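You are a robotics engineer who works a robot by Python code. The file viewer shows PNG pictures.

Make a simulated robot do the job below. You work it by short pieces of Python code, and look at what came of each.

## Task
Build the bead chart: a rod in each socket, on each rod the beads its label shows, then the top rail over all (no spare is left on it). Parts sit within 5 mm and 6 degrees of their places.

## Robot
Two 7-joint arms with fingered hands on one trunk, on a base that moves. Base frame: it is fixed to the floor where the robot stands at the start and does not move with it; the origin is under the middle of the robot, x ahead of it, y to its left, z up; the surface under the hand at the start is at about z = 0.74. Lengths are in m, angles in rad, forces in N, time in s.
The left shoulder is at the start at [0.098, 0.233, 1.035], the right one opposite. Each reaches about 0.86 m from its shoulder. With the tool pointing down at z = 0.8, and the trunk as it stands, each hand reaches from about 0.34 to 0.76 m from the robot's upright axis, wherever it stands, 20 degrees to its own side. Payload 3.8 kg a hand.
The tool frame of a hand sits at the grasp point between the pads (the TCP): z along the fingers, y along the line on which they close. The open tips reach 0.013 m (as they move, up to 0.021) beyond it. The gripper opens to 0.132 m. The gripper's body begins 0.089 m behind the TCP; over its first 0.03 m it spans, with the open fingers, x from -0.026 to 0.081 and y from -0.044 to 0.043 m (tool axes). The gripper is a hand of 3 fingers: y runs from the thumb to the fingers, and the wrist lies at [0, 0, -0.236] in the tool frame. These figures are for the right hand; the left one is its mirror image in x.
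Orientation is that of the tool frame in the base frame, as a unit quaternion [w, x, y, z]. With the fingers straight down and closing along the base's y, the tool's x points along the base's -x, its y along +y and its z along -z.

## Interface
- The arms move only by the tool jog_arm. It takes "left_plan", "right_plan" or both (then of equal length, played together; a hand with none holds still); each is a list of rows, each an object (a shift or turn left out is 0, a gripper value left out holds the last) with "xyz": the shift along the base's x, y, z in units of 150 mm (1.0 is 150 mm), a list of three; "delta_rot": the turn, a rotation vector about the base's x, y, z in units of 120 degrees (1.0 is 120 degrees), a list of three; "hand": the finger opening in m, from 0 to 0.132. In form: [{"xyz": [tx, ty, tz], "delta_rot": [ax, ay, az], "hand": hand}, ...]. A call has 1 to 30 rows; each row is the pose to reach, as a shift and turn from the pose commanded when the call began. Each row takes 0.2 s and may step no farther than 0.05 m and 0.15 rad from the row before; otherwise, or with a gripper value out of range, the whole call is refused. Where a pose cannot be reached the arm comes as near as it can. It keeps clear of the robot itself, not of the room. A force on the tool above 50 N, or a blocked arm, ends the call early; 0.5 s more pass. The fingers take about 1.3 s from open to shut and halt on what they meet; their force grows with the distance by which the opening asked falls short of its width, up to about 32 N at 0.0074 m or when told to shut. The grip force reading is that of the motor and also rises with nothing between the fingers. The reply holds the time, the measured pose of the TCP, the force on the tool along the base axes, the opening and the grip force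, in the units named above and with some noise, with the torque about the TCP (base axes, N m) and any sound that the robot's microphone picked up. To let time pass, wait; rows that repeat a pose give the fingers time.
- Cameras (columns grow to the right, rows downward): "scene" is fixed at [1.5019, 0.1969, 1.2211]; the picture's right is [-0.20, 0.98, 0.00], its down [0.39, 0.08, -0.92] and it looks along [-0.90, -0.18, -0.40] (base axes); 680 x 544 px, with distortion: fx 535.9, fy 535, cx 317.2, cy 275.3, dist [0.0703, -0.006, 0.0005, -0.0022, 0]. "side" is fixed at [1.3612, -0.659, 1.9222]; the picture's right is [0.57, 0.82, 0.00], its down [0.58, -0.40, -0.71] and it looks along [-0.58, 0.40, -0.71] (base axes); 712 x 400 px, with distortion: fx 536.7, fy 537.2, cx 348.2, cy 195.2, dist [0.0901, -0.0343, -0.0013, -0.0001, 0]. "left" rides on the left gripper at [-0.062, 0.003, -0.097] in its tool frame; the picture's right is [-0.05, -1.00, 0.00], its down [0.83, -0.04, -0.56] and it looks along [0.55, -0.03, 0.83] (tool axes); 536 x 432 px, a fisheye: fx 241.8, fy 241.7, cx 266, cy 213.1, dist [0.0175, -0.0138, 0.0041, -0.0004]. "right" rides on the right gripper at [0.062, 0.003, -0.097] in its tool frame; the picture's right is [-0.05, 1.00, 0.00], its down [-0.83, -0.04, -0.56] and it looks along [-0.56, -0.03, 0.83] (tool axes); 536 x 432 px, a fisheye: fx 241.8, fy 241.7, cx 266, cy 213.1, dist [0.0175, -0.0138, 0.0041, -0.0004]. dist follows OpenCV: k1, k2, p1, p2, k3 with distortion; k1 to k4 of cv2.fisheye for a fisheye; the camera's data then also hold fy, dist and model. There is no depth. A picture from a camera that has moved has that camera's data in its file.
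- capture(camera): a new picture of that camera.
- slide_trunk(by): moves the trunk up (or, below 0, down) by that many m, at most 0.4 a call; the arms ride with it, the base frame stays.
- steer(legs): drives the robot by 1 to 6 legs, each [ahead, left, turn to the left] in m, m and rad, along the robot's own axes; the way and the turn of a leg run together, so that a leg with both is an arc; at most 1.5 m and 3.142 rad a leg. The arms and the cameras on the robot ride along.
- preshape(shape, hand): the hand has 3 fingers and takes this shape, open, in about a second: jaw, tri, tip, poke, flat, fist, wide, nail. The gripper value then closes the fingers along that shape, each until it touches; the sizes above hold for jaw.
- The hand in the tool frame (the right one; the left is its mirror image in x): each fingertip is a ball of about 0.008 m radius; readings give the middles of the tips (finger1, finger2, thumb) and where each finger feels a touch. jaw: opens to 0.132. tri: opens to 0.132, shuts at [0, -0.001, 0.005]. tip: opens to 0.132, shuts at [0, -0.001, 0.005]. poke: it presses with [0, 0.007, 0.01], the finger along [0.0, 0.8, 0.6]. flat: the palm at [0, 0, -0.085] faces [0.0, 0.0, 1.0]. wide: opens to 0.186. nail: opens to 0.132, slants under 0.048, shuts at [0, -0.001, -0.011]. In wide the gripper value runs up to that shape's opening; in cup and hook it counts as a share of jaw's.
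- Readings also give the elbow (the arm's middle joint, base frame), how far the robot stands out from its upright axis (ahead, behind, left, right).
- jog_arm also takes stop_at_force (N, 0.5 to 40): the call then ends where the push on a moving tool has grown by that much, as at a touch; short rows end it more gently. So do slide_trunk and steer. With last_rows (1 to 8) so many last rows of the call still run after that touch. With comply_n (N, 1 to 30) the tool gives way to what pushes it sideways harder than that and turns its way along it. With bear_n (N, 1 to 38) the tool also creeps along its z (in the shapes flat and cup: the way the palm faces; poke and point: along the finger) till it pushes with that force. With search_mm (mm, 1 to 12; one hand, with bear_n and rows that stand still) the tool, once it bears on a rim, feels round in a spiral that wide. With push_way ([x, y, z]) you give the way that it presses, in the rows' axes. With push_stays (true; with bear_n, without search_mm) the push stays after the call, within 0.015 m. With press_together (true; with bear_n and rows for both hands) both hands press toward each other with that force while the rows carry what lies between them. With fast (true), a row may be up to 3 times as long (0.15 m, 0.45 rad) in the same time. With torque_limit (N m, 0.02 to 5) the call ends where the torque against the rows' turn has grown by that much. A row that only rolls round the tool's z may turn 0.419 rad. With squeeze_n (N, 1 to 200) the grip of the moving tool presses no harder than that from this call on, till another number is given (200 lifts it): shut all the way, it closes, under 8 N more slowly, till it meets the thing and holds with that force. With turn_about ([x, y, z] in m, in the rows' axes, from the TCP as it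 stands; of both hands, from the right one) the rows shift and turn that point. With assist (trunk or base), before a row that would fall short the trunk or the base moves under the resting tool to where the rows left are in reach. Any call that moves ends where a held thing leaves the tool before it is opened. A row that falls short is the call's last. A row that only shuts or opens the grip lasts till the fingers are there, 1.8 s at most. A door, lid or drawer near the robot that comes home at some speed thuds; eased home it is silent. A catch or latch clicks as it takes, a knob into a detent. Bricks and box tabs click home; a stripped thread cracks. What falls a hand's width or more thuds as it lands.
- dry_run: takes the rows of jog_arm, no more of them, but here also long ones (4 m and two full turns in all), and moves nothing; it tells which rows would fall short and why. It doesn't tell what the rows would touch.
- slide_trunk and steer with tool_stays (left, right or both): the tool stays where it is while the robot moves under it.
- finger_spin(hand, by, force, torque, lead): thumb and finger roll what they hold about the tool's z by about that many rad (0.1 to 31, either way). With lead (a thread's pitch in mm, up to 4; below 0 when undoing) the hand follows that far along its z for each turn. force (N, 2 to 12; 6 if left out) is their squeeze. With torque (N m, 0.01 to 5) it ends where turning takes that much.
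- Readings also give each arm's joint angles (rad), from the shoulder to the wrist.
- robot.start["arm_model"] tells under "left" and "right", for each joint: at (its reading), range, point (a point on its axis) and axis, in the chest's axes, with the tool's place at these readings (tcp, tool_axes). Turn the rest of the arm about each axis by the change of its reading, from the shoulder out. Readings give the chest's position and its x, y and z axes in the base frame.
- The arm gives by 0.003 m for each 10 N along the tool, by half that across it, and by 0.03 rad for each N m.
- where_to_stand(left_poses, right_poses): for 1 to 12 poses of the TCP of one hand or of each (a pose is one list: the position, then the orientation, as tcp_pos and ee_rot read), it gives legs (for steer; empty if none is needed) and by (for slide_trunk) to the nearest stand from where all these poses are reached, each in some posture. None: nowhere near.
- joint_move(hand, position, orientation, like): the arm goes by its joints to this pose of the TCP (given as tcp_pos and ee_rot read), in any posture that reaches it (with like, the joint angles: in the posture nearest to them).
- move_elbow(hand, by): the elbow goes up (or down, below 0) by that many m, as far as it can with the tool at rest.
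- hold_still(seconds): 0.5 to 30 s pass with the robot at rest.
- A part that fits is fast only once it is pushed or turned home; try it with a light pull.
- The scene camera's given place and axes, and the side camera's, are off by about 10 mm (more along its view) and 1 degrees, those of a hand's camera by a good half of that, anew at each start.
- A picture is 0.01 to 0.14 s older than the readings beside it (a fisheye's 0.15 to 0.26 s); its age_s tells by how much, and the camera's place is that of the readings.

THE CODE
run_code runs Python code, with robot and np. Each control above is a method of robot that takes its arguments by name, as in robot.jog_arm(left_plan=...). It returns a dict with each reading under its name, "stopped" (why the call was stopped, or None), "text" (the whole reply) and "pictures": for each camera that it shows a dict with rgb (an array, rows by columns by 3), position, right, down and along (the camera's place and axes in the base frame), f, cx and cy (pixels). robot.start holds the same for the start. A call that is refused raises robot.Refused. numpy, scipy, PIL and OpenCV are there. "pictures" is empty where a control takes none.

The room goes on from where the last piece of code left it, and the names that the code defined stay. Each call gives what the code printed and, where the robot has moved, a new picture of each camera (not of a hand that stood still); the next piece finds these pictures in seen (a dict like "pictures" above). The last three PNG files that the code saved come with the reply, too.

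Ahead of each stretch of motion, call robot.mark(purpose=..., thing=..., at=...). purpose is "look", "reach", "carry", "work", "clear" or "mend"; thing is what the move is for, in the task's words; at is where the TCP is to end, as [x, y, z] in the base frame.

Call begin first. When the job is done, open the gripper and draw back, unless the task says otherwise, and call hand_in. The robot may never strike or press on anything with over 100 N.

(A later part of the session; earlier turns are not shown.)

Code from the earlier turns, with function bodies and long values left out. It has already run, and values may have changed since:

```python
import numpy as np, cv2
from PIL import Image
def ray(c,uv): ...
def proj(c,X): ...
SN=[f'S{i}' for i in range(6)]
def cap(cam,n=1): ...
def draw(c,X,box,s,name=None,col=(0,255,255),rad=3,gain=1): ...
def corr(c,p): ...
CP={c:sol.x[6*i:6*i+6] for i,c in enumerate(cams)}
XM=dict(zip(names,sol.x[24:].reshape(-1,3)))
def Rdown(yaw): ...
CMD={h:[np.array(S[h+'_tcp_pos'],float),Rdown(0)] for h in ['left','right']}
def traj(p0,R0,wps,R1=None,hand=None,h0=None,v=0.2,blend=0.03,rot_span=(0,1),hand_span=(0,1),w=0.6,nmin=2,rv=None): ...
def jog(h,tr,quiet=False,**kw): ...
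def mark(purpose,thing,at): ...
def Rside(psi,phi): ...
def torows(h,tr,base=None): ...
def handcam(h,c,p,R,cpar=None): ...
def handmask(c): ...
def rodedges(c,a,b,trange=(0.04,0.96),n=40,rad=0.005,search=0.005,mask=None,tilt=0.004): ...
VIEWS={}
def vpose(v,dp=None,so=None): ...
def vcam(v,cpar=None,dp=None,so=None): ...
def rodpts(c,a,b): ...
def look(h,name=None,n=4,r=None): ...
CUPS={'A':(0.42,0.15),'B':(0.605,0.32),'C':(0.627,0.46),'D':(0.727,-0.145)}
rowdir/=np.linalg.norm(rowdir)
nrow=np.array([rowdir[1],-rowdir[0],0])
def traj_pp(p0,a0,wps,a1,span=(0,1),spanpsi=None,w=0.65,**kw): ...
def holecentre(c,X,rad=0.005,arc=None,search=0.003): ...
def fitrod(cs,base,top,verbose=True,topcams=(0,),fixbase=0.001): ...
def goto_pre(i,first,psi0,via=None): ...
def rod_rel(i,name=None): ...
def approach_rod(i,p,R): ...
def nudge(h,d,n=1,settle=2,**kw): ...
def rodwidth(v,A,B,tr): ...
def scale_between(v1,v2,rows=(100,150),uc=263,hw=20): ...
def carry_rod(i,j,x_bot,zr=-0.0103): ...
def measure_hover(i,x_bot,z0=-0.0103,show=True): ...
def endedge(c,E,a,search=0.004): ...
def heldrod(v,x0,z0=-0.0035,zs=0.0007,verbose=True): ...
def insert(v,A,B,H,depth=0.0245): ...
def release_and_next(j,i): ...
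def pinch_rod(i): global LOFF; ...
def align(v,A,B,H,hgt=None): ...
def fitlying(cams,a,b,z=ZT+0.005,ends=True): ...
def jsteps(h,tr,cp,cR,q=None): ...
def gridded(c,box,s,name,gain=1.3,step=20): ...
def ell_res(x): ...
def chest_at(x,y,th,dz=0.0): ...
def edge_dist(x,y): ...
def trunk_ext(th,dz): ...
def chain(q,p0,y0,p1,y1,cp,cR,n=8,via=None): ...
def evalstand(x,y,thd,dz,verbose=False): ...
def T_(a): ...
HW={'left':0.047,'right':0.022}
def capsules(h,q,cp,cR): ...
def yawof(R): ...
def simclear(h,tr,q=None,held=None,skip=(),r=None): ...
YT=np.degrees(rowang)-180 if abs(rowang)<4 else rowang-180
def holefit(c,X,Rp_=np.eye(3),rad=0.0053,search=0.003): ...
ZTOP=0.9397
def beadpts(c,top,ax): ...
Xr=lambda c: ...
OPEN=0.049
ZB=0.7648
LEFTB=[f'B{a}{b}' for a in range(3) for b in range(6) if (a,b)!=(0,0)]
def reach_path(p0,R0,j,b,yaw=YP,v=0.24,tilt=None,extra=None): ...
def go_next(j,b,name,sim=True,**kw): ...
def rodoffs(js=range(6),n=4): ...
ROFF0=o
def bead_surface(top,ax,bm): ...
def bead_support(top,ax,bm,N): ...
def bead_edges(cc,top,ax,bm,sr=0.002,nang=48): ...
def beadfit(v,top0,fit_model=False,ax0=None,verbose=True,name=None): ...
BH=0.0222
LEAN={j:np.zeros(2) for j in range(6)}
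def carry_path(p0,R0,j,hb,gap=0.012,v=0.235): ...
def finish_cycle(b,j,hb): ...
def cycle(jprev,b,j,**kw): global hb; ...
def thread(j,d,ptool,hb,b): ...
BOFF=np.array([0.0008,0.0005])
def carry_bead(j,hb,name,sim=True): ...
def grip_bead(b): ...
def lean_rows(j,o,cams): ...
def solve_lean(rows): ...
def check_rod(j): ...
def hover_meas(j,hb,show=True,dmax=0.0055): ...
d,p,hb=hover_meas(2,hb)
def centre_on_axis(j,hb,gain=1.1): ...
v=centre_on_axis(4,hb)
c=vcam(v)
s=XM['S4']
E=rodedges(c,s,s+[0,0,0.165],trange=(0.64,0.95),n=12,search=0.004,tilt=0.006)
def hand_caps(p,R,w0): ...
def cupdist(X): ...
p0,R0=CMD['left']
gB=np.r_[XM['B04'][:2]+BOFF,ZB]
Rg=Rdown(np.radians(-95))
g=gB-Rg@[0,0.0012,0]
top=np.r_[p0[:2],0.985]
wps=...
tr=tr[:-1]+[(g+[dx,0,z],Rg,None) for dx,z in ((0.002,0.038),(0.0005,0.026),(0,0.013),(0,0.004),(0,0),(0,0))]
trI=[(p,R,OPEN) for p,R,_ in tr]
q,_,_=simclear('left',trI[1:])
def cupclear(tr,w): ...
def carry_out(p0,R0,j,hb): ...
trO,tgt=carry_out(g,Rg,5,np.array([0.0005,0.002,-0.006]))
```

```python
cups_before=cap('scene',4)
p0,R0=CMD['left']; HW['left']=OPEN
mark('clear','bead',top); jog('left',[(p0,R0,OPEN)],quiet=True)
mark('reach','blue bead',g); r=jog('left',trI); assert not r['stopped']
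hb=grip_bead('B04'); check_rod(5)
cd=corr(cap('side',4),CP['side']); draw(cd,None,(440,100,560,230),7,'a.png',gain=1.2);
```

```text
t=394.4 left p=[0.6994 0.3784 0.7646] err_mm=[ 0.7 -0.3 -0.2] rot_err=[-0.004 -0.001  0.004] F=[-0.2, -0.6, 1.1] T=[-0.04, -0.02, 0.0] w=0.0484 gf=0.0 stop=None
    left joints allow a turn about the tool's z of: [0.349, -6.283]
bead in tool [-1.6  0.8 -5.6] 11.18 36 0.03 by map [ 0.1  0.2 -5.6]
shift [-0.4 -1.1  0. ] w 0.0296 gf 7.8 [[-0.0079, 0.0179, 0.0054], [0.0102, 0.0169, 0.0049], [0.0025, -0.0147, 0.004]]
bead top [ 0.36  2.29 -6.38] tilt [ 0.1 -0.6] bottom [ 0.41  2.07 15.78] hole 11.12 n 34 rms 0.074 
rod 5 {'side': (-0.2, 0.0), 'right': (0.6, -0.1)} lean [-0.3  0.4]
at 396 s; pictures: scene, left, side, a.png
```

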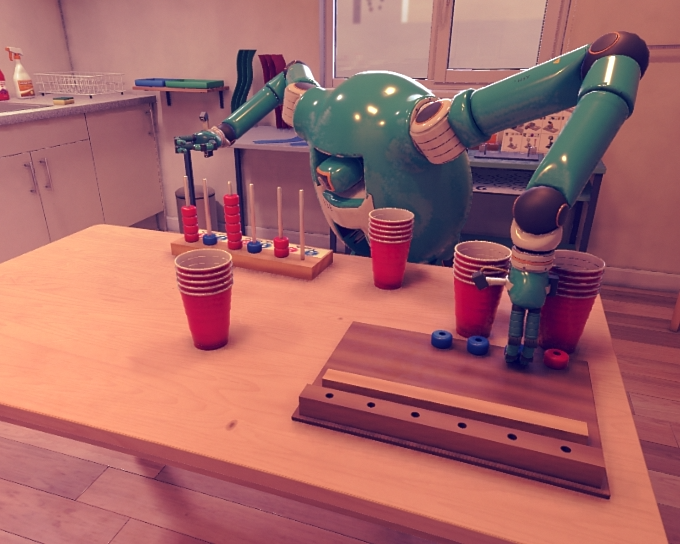

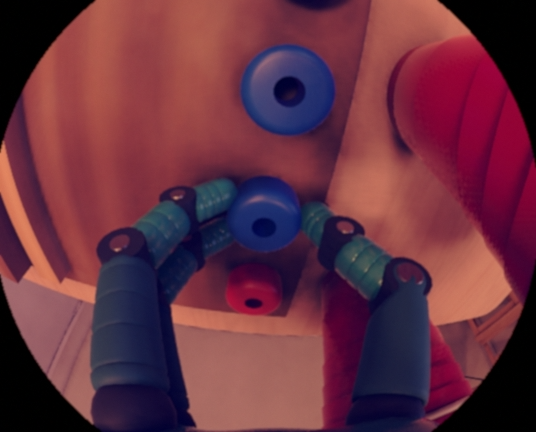

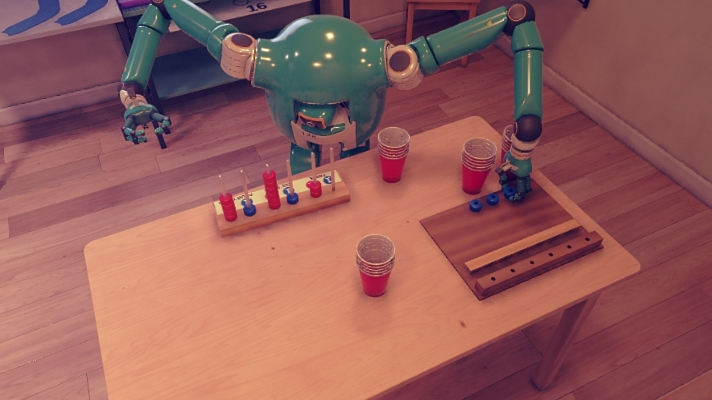

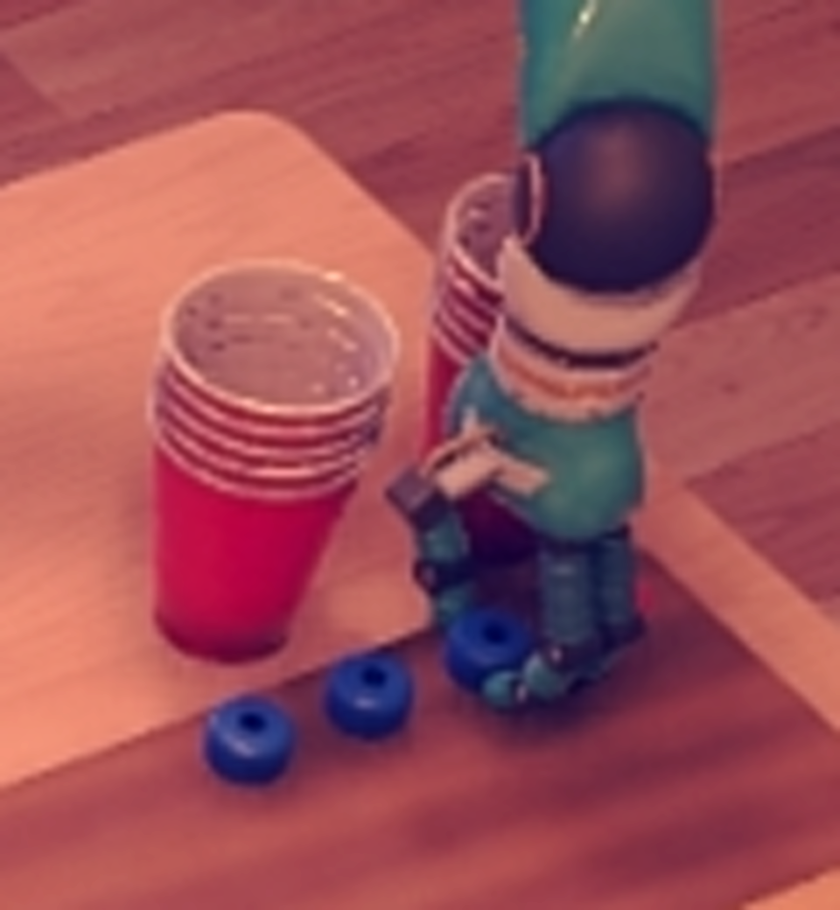

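```python
p0,R0=CMD['left']; trO,tgt=carry_out(p0,R0,5,hb); HW['left']=0.03
mark('carry','blue bead',tgt-[0,0,0.105]); r=jog('left',trO); assert not r['stopped']
VH5=look('left',n=6)
d,p,hb=hover_meas(5,hb); r=thread(5,d,p,hb,'B04')
v=centre_on_axis(5,hb,gain=0.8); VL5=v
c=vcam(v); s=XM['S5']
E=rodedges(c,s,s+[0,0,0.165],trange=(0.64,0.95),n=12,search=0.004,tilt=0.006); print(np.round(E[:,4]*1000,1))
draw(vcam(VH5),Xr(vcam(VH5)),(220,0,330,150),7,'b.png',rad=2,gain=1.2,col=(0,0,255));
```

```text
t=400.0 left p=[ 0.3907 -0.0459  0.9672] err_mm=[ 1.6  2.  -0.3] rot_err=[0.    0.003 0.001] F=[0.4, 1.0, 0.2] T=[-0.03, 0.01, -0.01] w=0.0286 gf=7.9 stop=None
    left_mean force: [-0.46, -0.03, 0.44] | left_touch: [[-0.0088, 0.0173, 0.0047], [0.0102, 0.0169, 0.005], [0.0014, -0.0141, 0.0038]] | right_mean force: [-0.05, -0.08, -0.29] | left joints allow a turn about the tool's z of: [2.269, -4.189]
bead top [ 1.04  3.07 -6.12] tilt [-0.7 -0.9] bottom [ 0.76  2.74 16.03] hole 11.22 n 36 rms 0.069 
gap 11.2 corr [-1.5 -2.5] lean [-0.1  0.4] {'side': (-0.2, -0.1), 'right': (0.6, -0.3), 'left': (0.1, 0.1)} world tilt [-1.1 -0.4]
t=404.6 left p=[ 0.3894 -0.0509  0.8649] err_mm=[ 0.5 -1.4 -0.3] rot_err=[0.    0.003 0.001] F=[0.5, -0.8, -0.2] T=[-0.01, 0.0, 0.0] w=0.0286 gf=8.0 stop=None
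    left_touch: [[-0.0095, 0.0169, 0.0055], [0.0103, 0.0173, 0.0052], [0.0022, -0.0144, 0.0037]] | left joints allow a turn about the tool's z of: [2.269, -4.014]
threaded TCP z 0.8649 end 0.8647 hole-axis [ 0.9 -2.1]
off [ 0.9 -1.6]
t=405.2 left p=[ 0.3895 -0.0473  0.8647] err_mm=[1.3 0.9 0.5] rot_err=[0.    0.003 0.001] F=[-1.4, -0.6, -0.1] T=[-0.01, -0.05, -0.02] w=0.0281 gf=7.8 stop=None
    left_touch: [[-0.0095, 0.0166, 0.0049], [0.0102, 0.0171, 0.0054], [0.002, -0.0152, 0.0042]] | left joints allow a turn about the tool's z of: [2.269, -4.014]
now [0.5 1. ]
[-0.2 -0.  -0.1 -0.1  0.1  0.2  0.4  0.1  0.1  0.2]
at 405 s; pictures: scene, left, side, a.png, b.png
```

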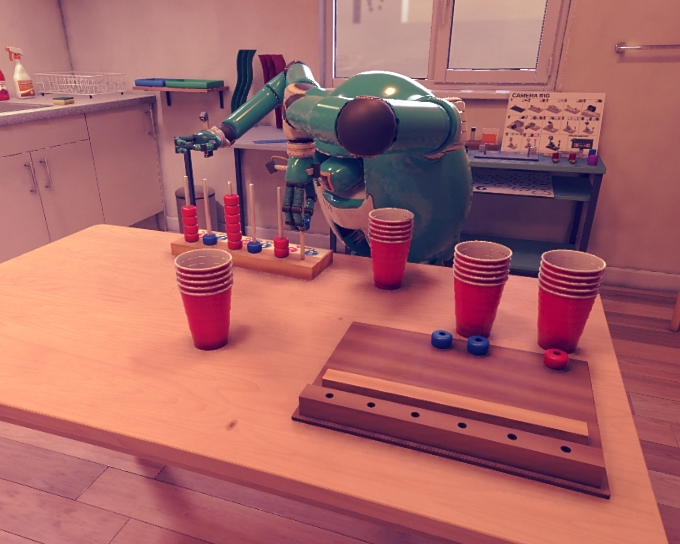

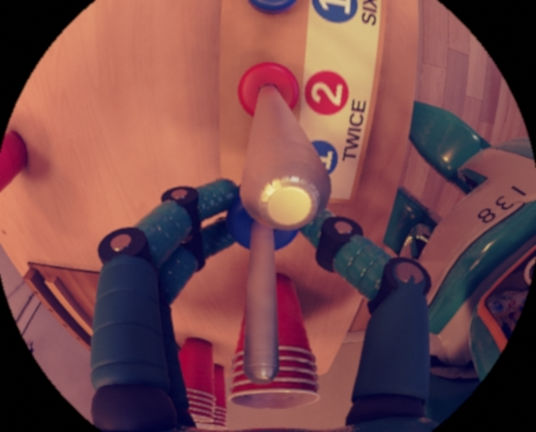

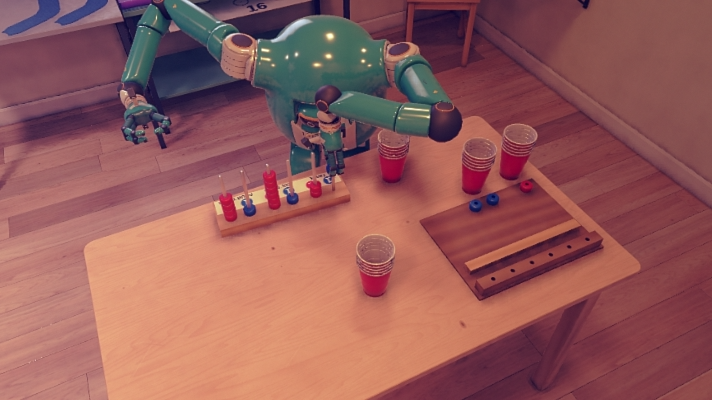

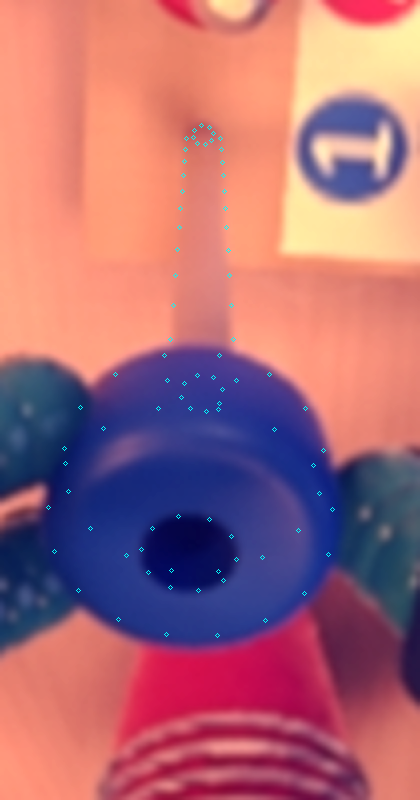

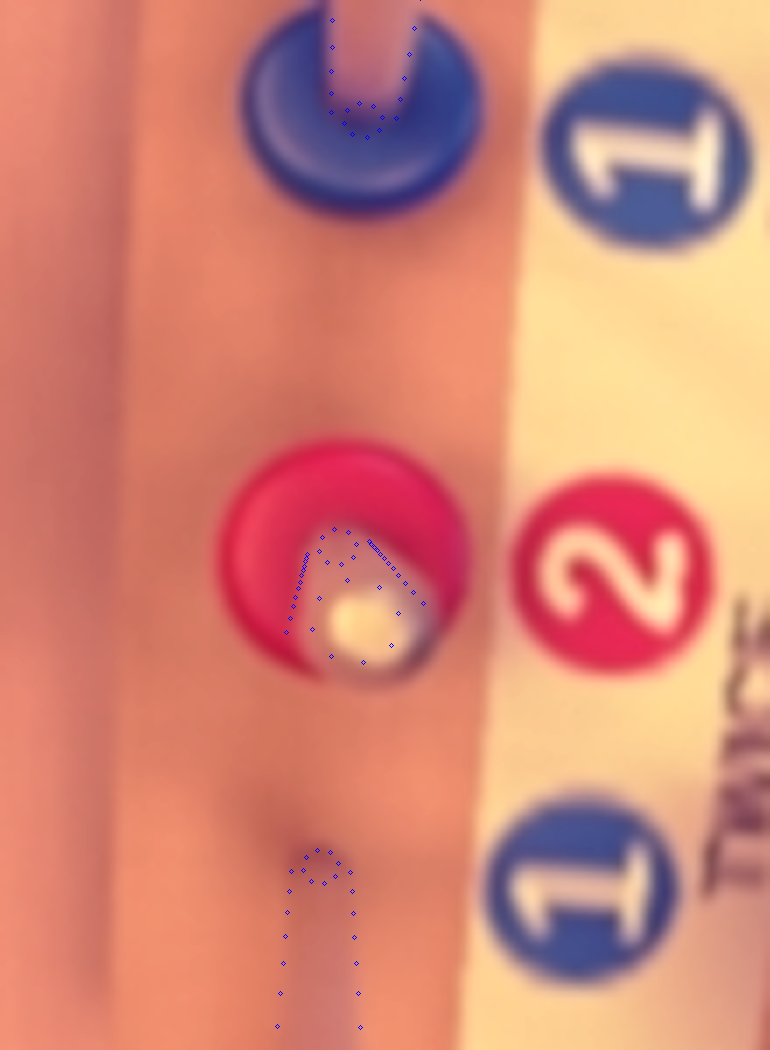

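```python
cs=corr(cap('scene',10),CP['scene']); cd=corr(cap('side',10),CP['side']); vr=look('right',n=10); cr=vcam(vr)
Xt=lambda c:np.vstack([rodpts(c,XM[SN[j]],XM[SN[j]]+[0,0,0.165]) for j in range(6)])
a=draw(cs,Xt(cs),(172,168,312,228),12,rad=2,gain=1.1,col=(0,0,255)); Image.fromarray(a).save('a.png')
b=draw(cd,Xt(cd),(208,140,348,205),12,rad=2,gain=1.2,col=(0,0,255)); Image.fromarray(b).save('b.png')
c_=draw(cr,Xt(cr),(55,130,215,200),11,rad=2,gain=1.4,col=(0,0,255)); Image.fromarray(c_).save('c.png')
o,cams=rodoffs(n=8)
for nm in cams: print(nm,[None if (j,nm) not in o or (j,nm) not in ROFF0 else round(float(o[(j,nm)]-ROFF0[(j,nm)])*1000,1) for j in range(6)])
```

```text
scene [-0.2, -0.3, 1.9, -0.3, None, None]
side [1.2, -0.2, None, -0.4, 1.3, None]
right [-0.1, 0.6, -2.9, 0.4, 0.7, None]
at 405 s; pictures: a.png, b.png, c.png
```

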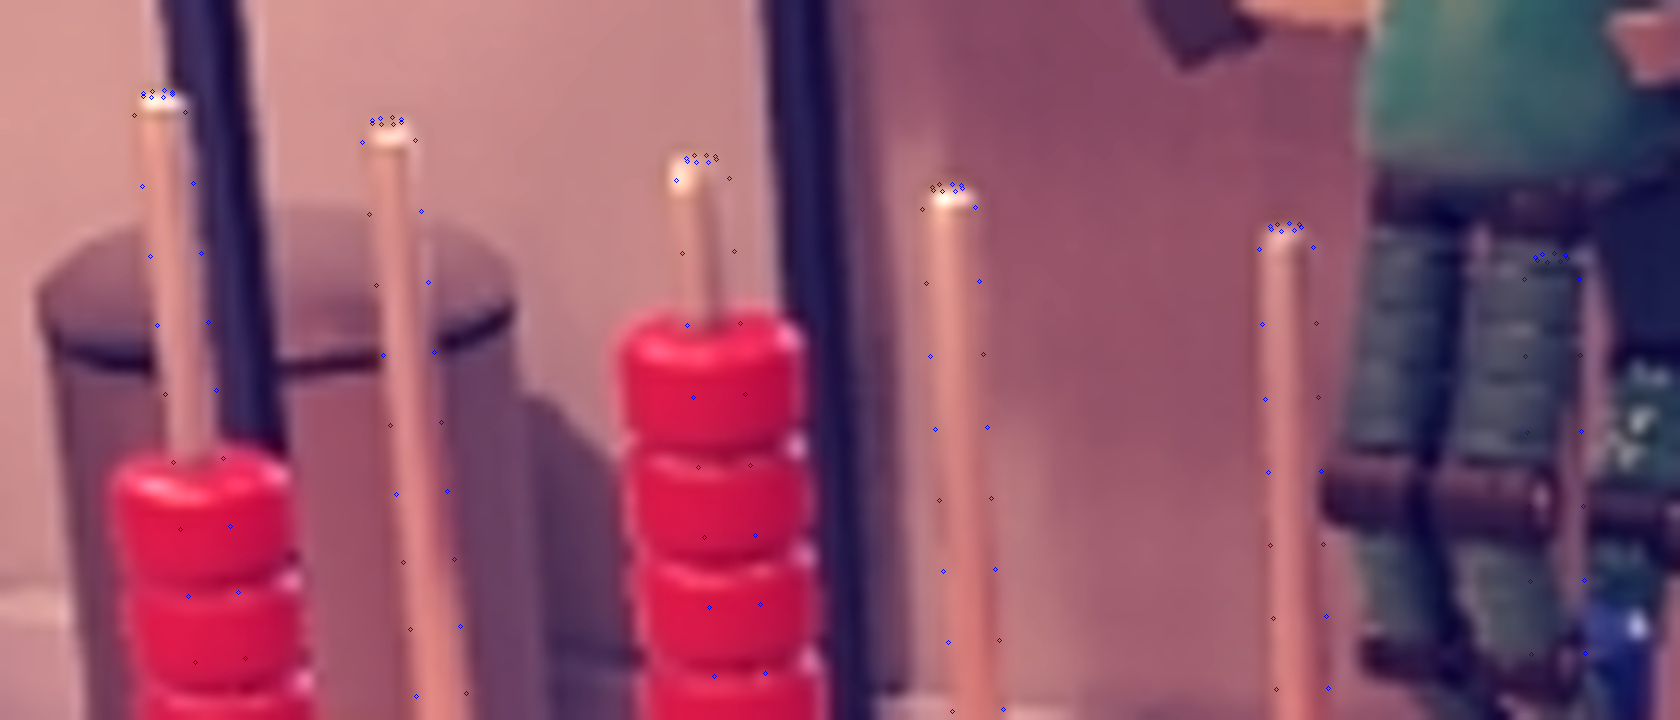

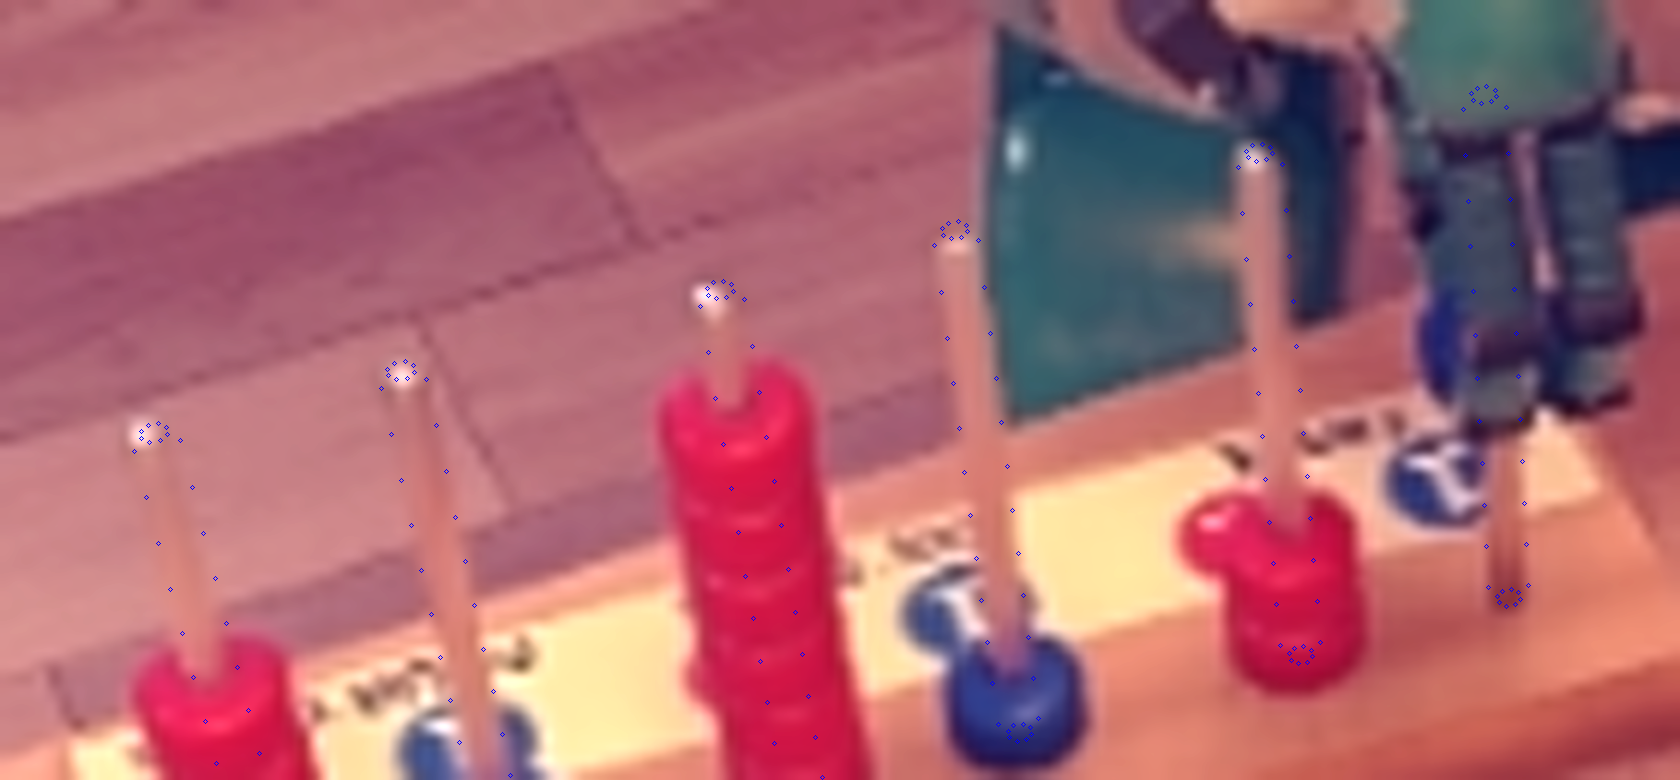

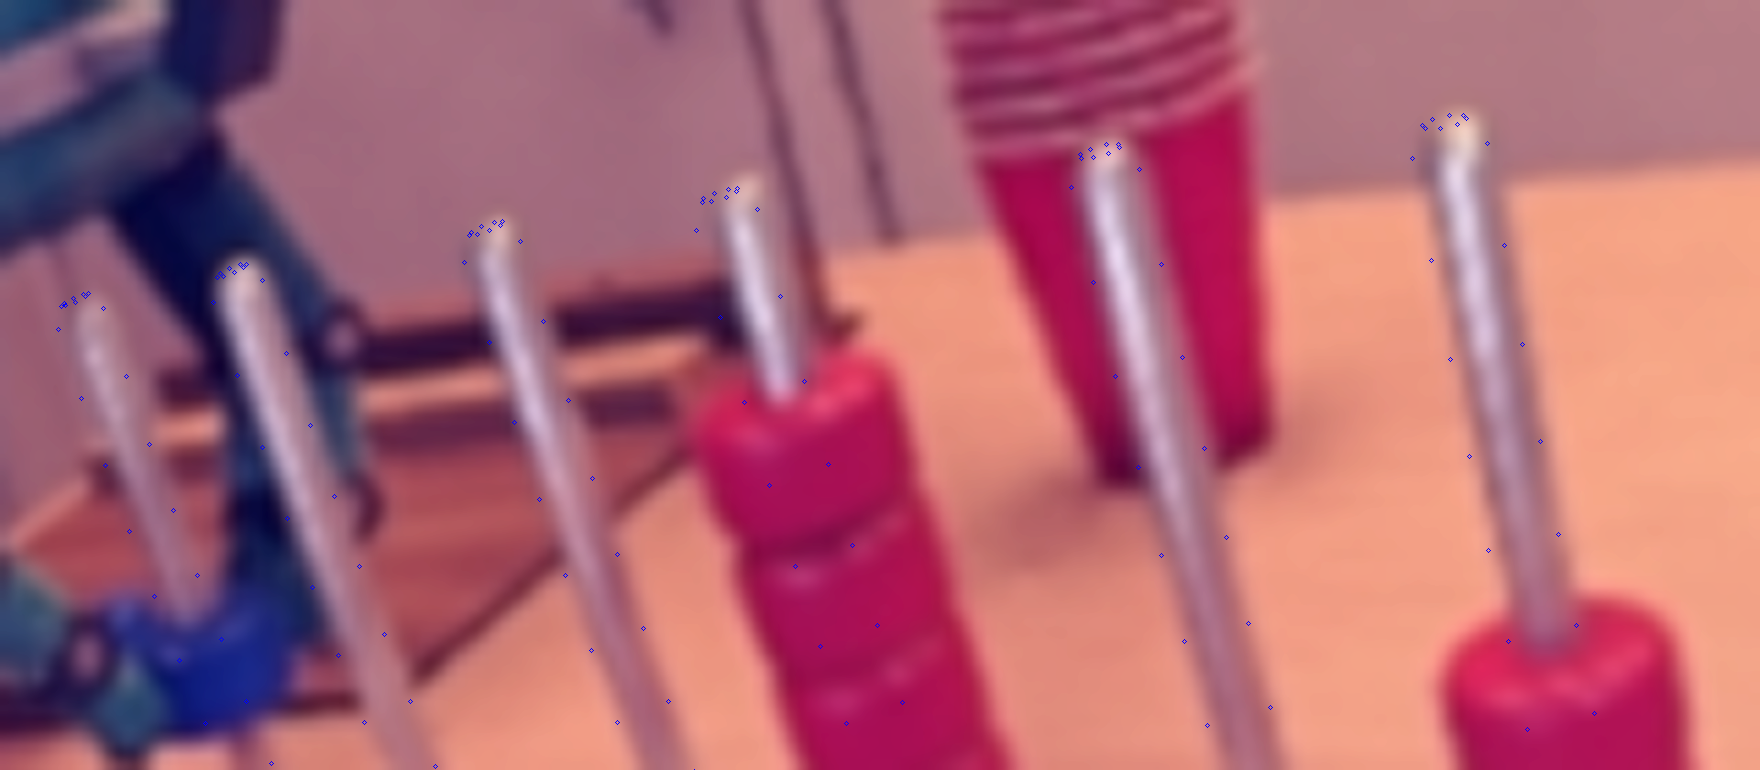

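```python
vb=VIEWS['L_b0']; cc=handcam('left',vb['c'],np.zeros(3),np.eye(3))
def onx(c,uv,x):
    d=ray(c,uv)[0]; return c['position']+d*(x-c['position'][0])/d[0]
for nm,uv,x in (('f1 DIP cap',(162,196),-0.0235),('f1 PIP cap',(107,246),-0.0245),('th DIP cap',(363,229),-0.0125),('th PIP cap',(420,278),-0.0135),('f1 DIP outer',(146,199),-0.022)):
    print(nm,np.round(onx(cc,uv,x)*1000,1))
L=np.array([XM[k] for k in ('L0','L1','L2','L3')]); LC=L.mean(0); ld=(L[1]-L[0]+L[2]-L[3]); ld/=np.linalg.norm(ld); ln=np.cross(ld,[0,0,1]); print(LC,np.degrees(np.arctan2(ld[1],ld[0])),[(np.round((XM[k]-LC)@ln,4),np.round((XM[k]-LC)@ld,4)) for k in ('L0','L1','L2','L3','K2','K3')])
def rect(c,C,e1,e2,r1,r2,res=0.0003,gain=1.3):
    S,T=np.meshgrid(np.arange(r1[0],r1[1],res),np.arange(r2[0],r2[1],res)); X=C+S[...,None]*e1+T[...,None]*e2
    uv=proj(c,X.reshape(-1,3)).reshape(*S.shape,2).astype(np.float32)
    return np.clip(cv2.remap(c['rgb'],uv[...,0],uv[...,1],cv2.INTER_CUBIC)*gain,0,255).astype(np.uint8)
ims=[]
for cam in (cs,cd):
    im=rect(cam,np.r_[LC[:2],0.7801],ld,ln,(-0.22,0.22),(-0.03,0.1),gain=1.3)
    for t in np.arange(0.0,0.1,0.01): im[int((t+0.03)/0.0003),::12]=(0,255,255)
    ims.append(im)
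Image.fromarray(np.vstack(ims)).save('a.png')
```

```text
f1 DIP cap [-23.5  40.6 -21.8]
f1 PIP cap [-24.5  47.  -51.8]
th DIP cap [-12.5 -36.9 -22.2]
th PIP cap [-13.5 -49.5 -50.2]
f1 DIP outer [-22.   47.7 -21.8]
[0.8618 0.2582 0.7682] 80.2521930532041 [(np.float64(-0.0145), np.float64(-0.1807)), (np.float64(-0.0143), np.float64(0.1808)), (np.float64(0.0143), np.float64(0.18)), (np.float64(0.0145), np.float64(-0.1802)), (np.float64(0.0652), np.float64(-0.0305)), (np.float64(0.0655), np.float64(0.0297))]
at 405 s; pictures: a.png
```

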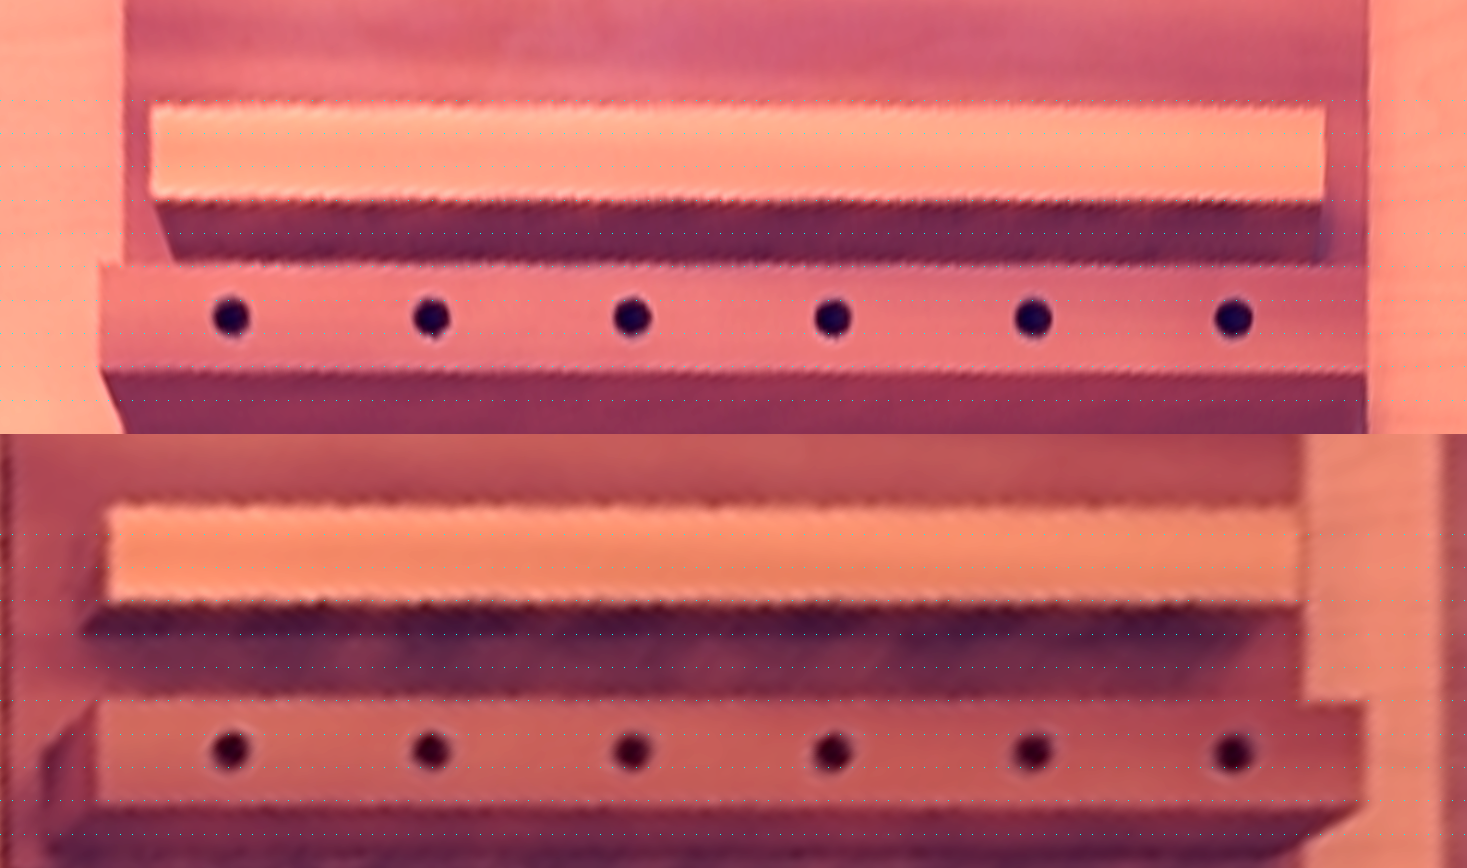

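```python
pr0,Rr0=vpose(vr); CMD['right']=[vr['p'].copy(),vr['R'].copy()]; ps0=np.degrees(np.arctan2(Rr0[1,2],Rr0[0,2])); print(pr0,ps0)
holesW=np.array([np.r_[XM[SN[j]][:2],0.955] for j in range(6)]); mk=handmask(cr)
for tcp,ps,ph in (((0.14,-0.40,0.82),5,-28),((0.14,-0.38,0.80),10,-30),((0.15,-0.33,0.80),0,-32),((0.16,-0.30,0.81),-5,-32)):
    trR=traj_pp(pr0,(ps0,0),[np.array(tcp)],(ps,ph),v=0.1); print(tcp,ps,ph)
    q,w_,e_=simclear('right',trR); print(q)
    cam=handcam('right',vr['c'],np.array(tcp),Rside(ps,ph)); uv=proj(cam,holesW); dd=holesW-cam['position']
    print(' cam',cam['position'],'px',np.round(uv).astype(int).tolist(),'elev',np.round(np.degrees(np.arcsin(dd[:,2]/np.linalg.norm(dd,axis=1)))),'dist',np.round(np.linalg.norm(dd,axis=1),2),'rad',np.round(np.hypot(uv[:,0]-266,uv[:,1]-213)))
    print(' ',robot.dry_run(right_plan=torows('right',trR))['text'].split('\n')[0])
```

```text
[ 0.0801 -0.4406  0.9607] -6.595384342551454
(0.14, -0.4, 0.82) 5 -28
sim 10 rows err 0.0001 margin (0.04, 1, 0) step 0.12 [('table', (0.067, 'f2a', 9)), ('set0', (0.223, 'thb', 0)), ('set2', (0.288, 'upper', 8))] elbow [-0.22 -0.26  0.91]
[-0.2692  0.9228  0.0427  1.6522  0.2611  1.3629  2.1758]
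 cam [ 0.0205 -0.4131  0.8292] px [[239, 96], [205, 104], [167, 115], [144, 123], [120, 132], [105, 138]] elev [23. 21. 18. 17. 15. 14.] dist [0.33 0.35 0.4  0.43 0.49 0.54] rad [120. 125. 139. 152. 167. 178.]
  every row is in reach
(0.14, -0.38, 0.8) 10 -30
sim 11 rows err 0.0002 margin (0.04, 1, 0) step 0.12 [('table', (0.052, 'f2b', 10)), ('set0', (0.223, 'thb', 0)), ('set2', (0.287, 'upper', 9))] elbow [-0.21 -0.26  0.89]
[-0.1977  0.9028 -0.0356  1.5696  0.2012  1.4672  2.1948]
 cam [ 0.0218 -0.4035  0.805 ] px [[266, 86], [232, 95], [194, 107], [170, 116], [146, 126], [130, 133]] elev [27. 25. 22. 20. 18. 16.] dist [0.33 0.36 0.4  0.44 0.49 0.53] rad [127. 123. 128. 136. 149. 158.]
  every row is in reach
(0.15, -0.33, 0.8) 0 -32
sim 13 rows err 0.0001 margin (0.04, 1, 0) step 0.1 [('table', (0.053, 'f2b', 12)), ('set0', (0.222, 'thb', 0)), ('set2', (0.288, 'upper', 12))] elbow [-0.23 -0.2   0.87]
[-0.3047  0.7263 -0.0369  1.7636  0.1759  1.3224  2.0217]
 cam [ 0.0295 -0.3326  0.8008] px [[281, 87], [241, 93], [195, 104], [166, 112], [134, 123], [114, 130]] elev [28. 27. 25. 23. 20. 19.] dist [0.32 0.34 0.37 0.4  0.45 0.49] rad [127. 122. 130. 142. 160. 173.]
  every row is in reach
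(0.16, -0.3, 0.81) -5 -32
sim 13 rows err 0.0001 margin (0.03, 1, 0) step 0.1 [('table', (0.059, 'f2b', 12)), ('set0', (0.222, 'thb', 0)), ('set2', (0.29, 'upper', 10))] elbow [-0.24 -0.16  0.87]
[-0.3715  0.6362 -0.0532  1.8954  0.1555  1.2233  1.9252]
 cam [ 0.0397 -0.2921  0.8108] px [[295, 91], [252, 96], [201, 104], [167, 112], [130, 122], [108, 129]] elev [27. 27. 25. 23. 20. 19.] dist [0.32 0.32 0.35 0.37 0.41 0.45] rad [125. 118. 127. 141. 163. 179.]
  every row is in reach
at 405 s; pictures: scene, side
```

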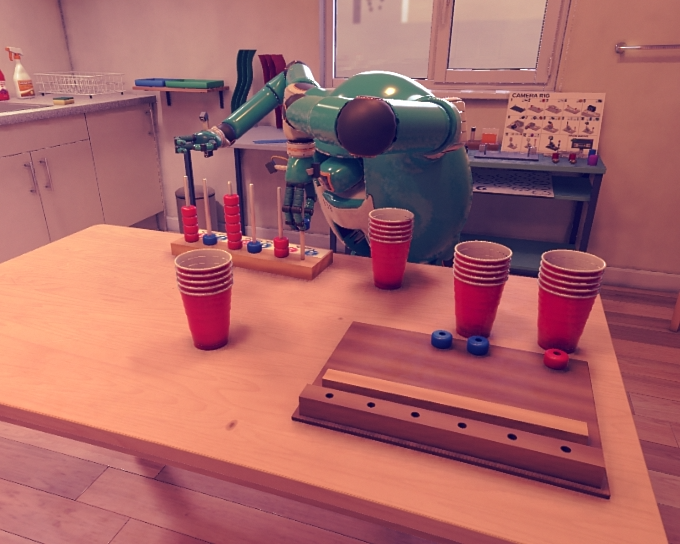

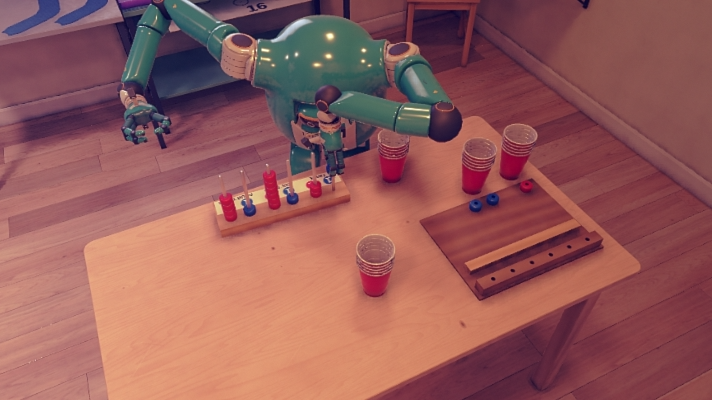

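```python
YR=np.degrees(np.arctan2(ld[1],ld[0]))-180; Rr_=Rdown(np.radians(YR)); OPR=0.040
gR=np.r_[LC[:2]+BOFF,0.7645]-Rr_@np.array([0,-0.001,0])
p0,R0=CMD['left']; top=np.r_[p0[:2],0.985]
wps=[top,top+0.08*nrow+0.025*rowdir,np.array([0.63,0.02,0.96]),gR+[-0.02,-0.03,0.11],gR+[0,0,0.034]]
tr=traj(p0,R0,wps,Rr_,hand=OPR,h0=OPEN,hand_span=(0.3,0.6),v=0.235,blend=[0.016,0.04,0.08,0.05],rot_span=(0.17,0.8)); tr+=[tr[-1]]*2
HW['left']=OPEN; q,worst,e_=simclear('left',tr[1:]+[(gR,Rr_,None)]); print(q)
assert e_<0.002 and all(d>0.008 for on,(d,n,k) in worst.items())
print(robot.dry_run(left_plan=torows('left',tr+[(gR,Rr_,None)]))['text'])
mark('clear','bead',top); jog('left',[(p0,R0,OPEN)],quiet=True)
mark('reach','top rail',gR); r=jog('left',tr); print(r['left_fingertips'],r['left_joint angles'])
v=look('left',n=6); c=vcam(v); p,R=vpose(v); VRH=v
im=rect(c,np.r_[LC[:2],0.7682],ld,ln,(-0.2,0.2),(-0.04,0.07),res=0.00025,gain=1.3)
for t in (-0.0145,0.0145): im[int((t+0.04)/0.00025),::12]=(0,255,255)
for t in (-0.18,0,0.18): im[::8,int((t+0.2)/0.00025)]=(0,255,255)
Image.fromarray(im).save('a.png')
```

```text
sim 20 rows err 0.0001 margin (0.17, 4, 0) step 0.16 [('table', (0.01, 'f1b', 19)), ('set5', (0.017, 'f1b', 0)), ('set4', (0.066, 'cam', 0)), ('cupA', (0.113, 'upper', 16)), ('cupB', (0.115, 'fore', 19))] elbow [0.62 0.41 1.09]
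[ 1.4059  1.6707 -1.2471  1.3346 -1.3375  1.2404 -2.6678]
every row is in reach
left fingertips at the last pose, as now bent (base frame): [[0.883, 0.243, 0.759], [0.888, 0.267, 0.759], [0.842, 0.262, 0.761]]
t=410.6 left p=[0.8673 0.2567 0.7986] err_mm=[ 3.7 -1.8  0.1] rot_err=[0.    0.    0.002] F=[0.2, 0.0, -0.3] T=[0.02, -0.02, 0.01] w=0.0409 gf=0.0 stop=None
    left_mean force: [0.35, -0.18, 0.0] | right_mean force: [0.09, 0.14, -0.32] | left joints allow a turn about the tool's z of: [0.349, -5.585]
[[-0.0112, 0.0278, 0.0049], [0.0118, 0.0277, 0.0045], [-0.0002, -0.0289, 0.0037]] [1.45, 1.698, -1.208, 1.339, -1.34, 1.325, -2.669]
at 411 s; pictures: scene, left, side, a.png
```

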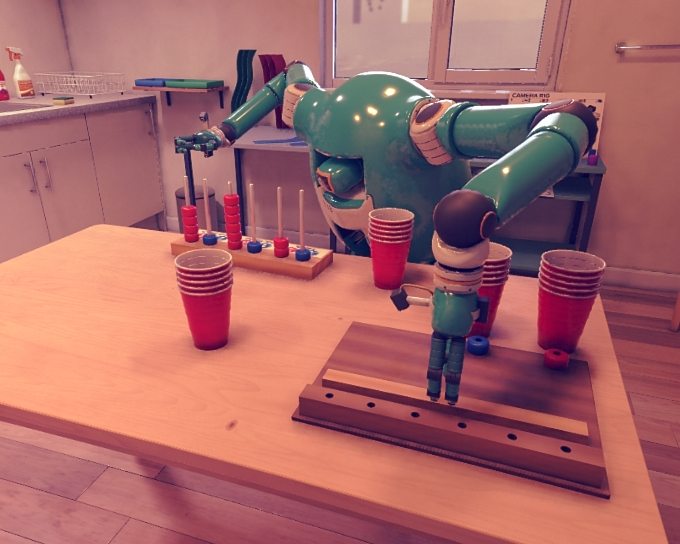

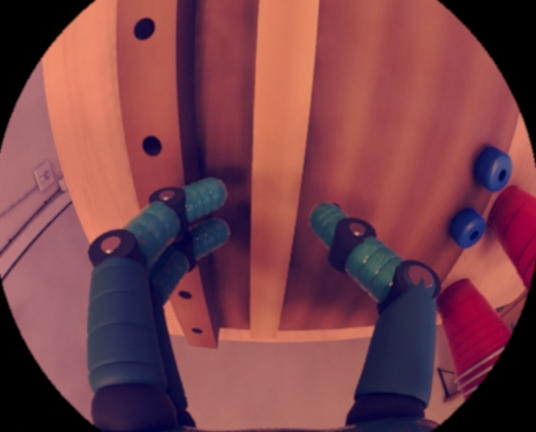

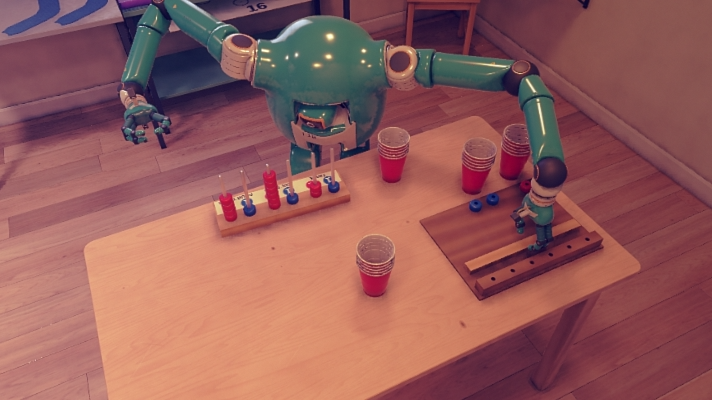

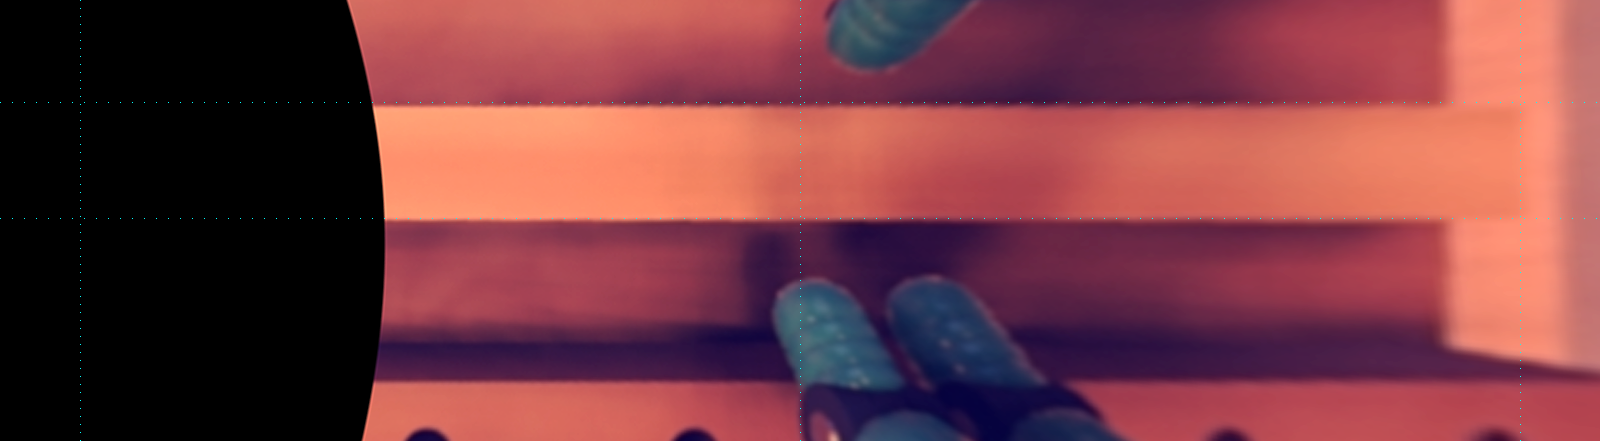

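```python
p0,R0=CMD['left']; off=p-p0
want=np.r_[(LC+0.0006*ln+0.0003*ld)[:2],0.7645]+0.0003*ln
tgt=want-np.r_[0.45*off[:2],0]
print(np.round((tgt-p0)*1000,1))
tr=[(np.r_[p0[:2]+(tgt-p0)[:2]*f,z],R0,None) for f,z in ((0.8,0.794),(1,0.787),(1,0.777),(1,0.768),(1,0.7648),(1,0.7648))]
r=jog('left',tr,stop_at_force=3)
v=look('left',n=5); p,R=vpose(v); print('rail centre in tool',np.round(R.T@(LC+0.0006*ln+0.0003*ld-p)*1000,1),R.T@ld)
```

```text
[ -2.2   0.6 -34. ]
t=412.4 left p=[0.8638 0.2572 0.7744] err_mm=[0. 0. 0.] rot_err=[-0.    -0.006 -0.001] F=[-0.2, 0.9, 1.2] T=[0.0, -0.06, -0.03] w=0.0404 gf=0.1 stop=stopped in row 4 (left hand): the force on the tool changed by as much as was asked; the commanded pose now lies on the row's line, as far along as the tool got
    left_touch: [[-0.0123, 0.0471, -0.0042], -, -] | left joints allow a turn about the tool's z of: [0.349, -5.585] | stopped in row 4 (left hand): the force on the tool changed by as much as was asked; the commanded pose now lies on the row's line, as far along as the tool got
rail centre in tool [ 1.  -1.4  7.1] [ 1.     -0.0011  0.0014]
at 412 s; pictures: scene, right, left, side
```

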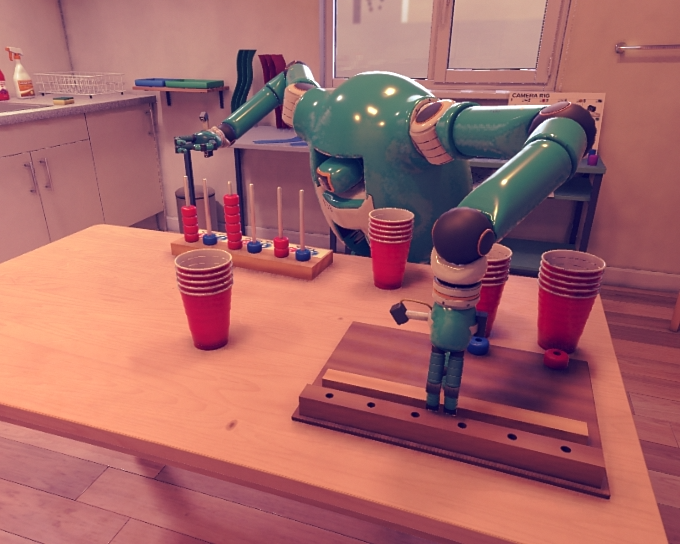

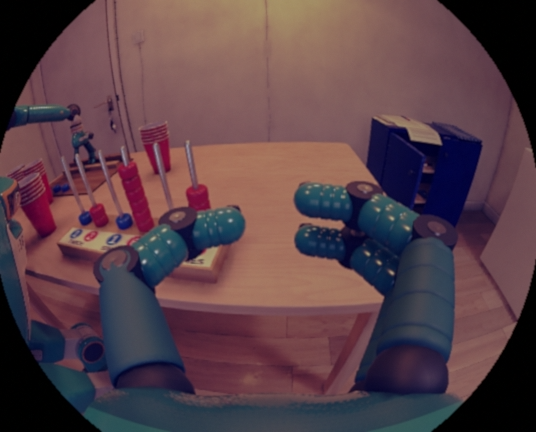

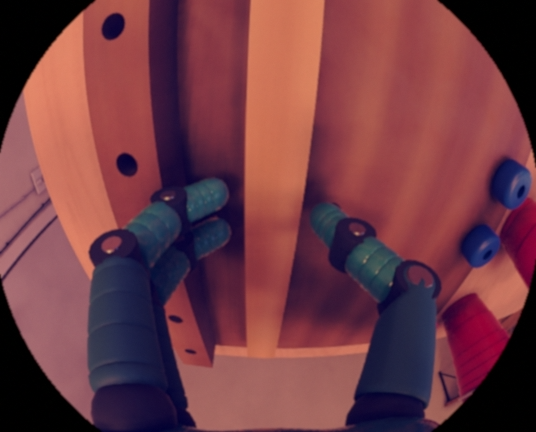

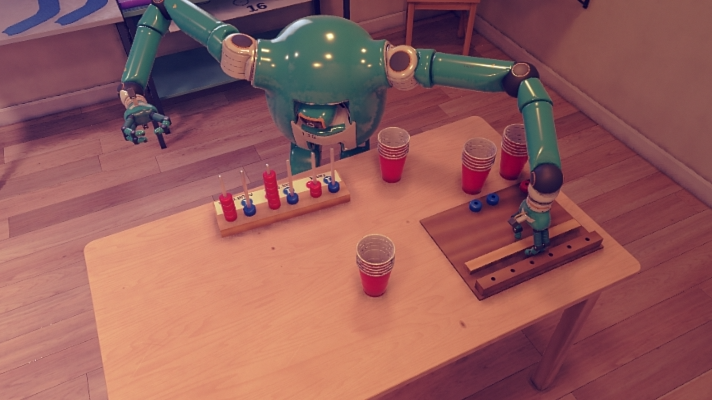

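```python
CMD['left']=[p.copy(),Rr_.copy()]; p0,R0=CMD['left']
q0=p0-0.0018*ln+0.0008*ld
r=jog('left',[(q0+[0,0,0.001],R0,0.033)]*2,quiet=True); print(r['left_fingertips'],r.get('left_touch'))
v=look('left',n=3); p,R=vpose(v); print('rail centre in tool',np.round(R.T@(LC+0.0006*ln+0.0003*ld-p)*1000,1))
p0,R0=CMD['left']
r=jog('left',[(np.r_[p0[:2],z],R0,None) for z in (0.771,0.767,0.765,0.765)],stop_at_force=3); print(r['left_fingertips'])
v=look('left',n=5); p,R=vpose(v); print('rail centre in tool',np.round(R.T@(LC+0.0006*ln+0.0003*ld-p)*1000,1),R.T@ld)
```

```text
[[-0.0114, 0.0235, 0.0051], [0.0119, 0.0233, 0.0051], [0.0, -0.0246, 0.0041]] None
rail centre in tool [-0.1  0.9  7.6]
t=414.3 left p=[0.8619 0.2597 0.7649] err_mm=[-0.1  1.4 -0.1] rot_err=[-0.002 -0.001  0.002] F=[-0.5, 0.0, -0.7] T=[0.0, 0.04, 0.01] w=0.0336 gf=0.1 stop=None
    left joints allow a turn about the tool's z of: [0.349, -5.585]
[[-0.0114, 0.0235, 0.0051], [0.0121, 0.0233, 0.005], [0.0001, -0.0251, 0.0037]]
rail centre in tool [-1.1  0.6 -3.7] [1.     0.0005 0.0003]
at 414 s; pictures: scene, right, left, side
```

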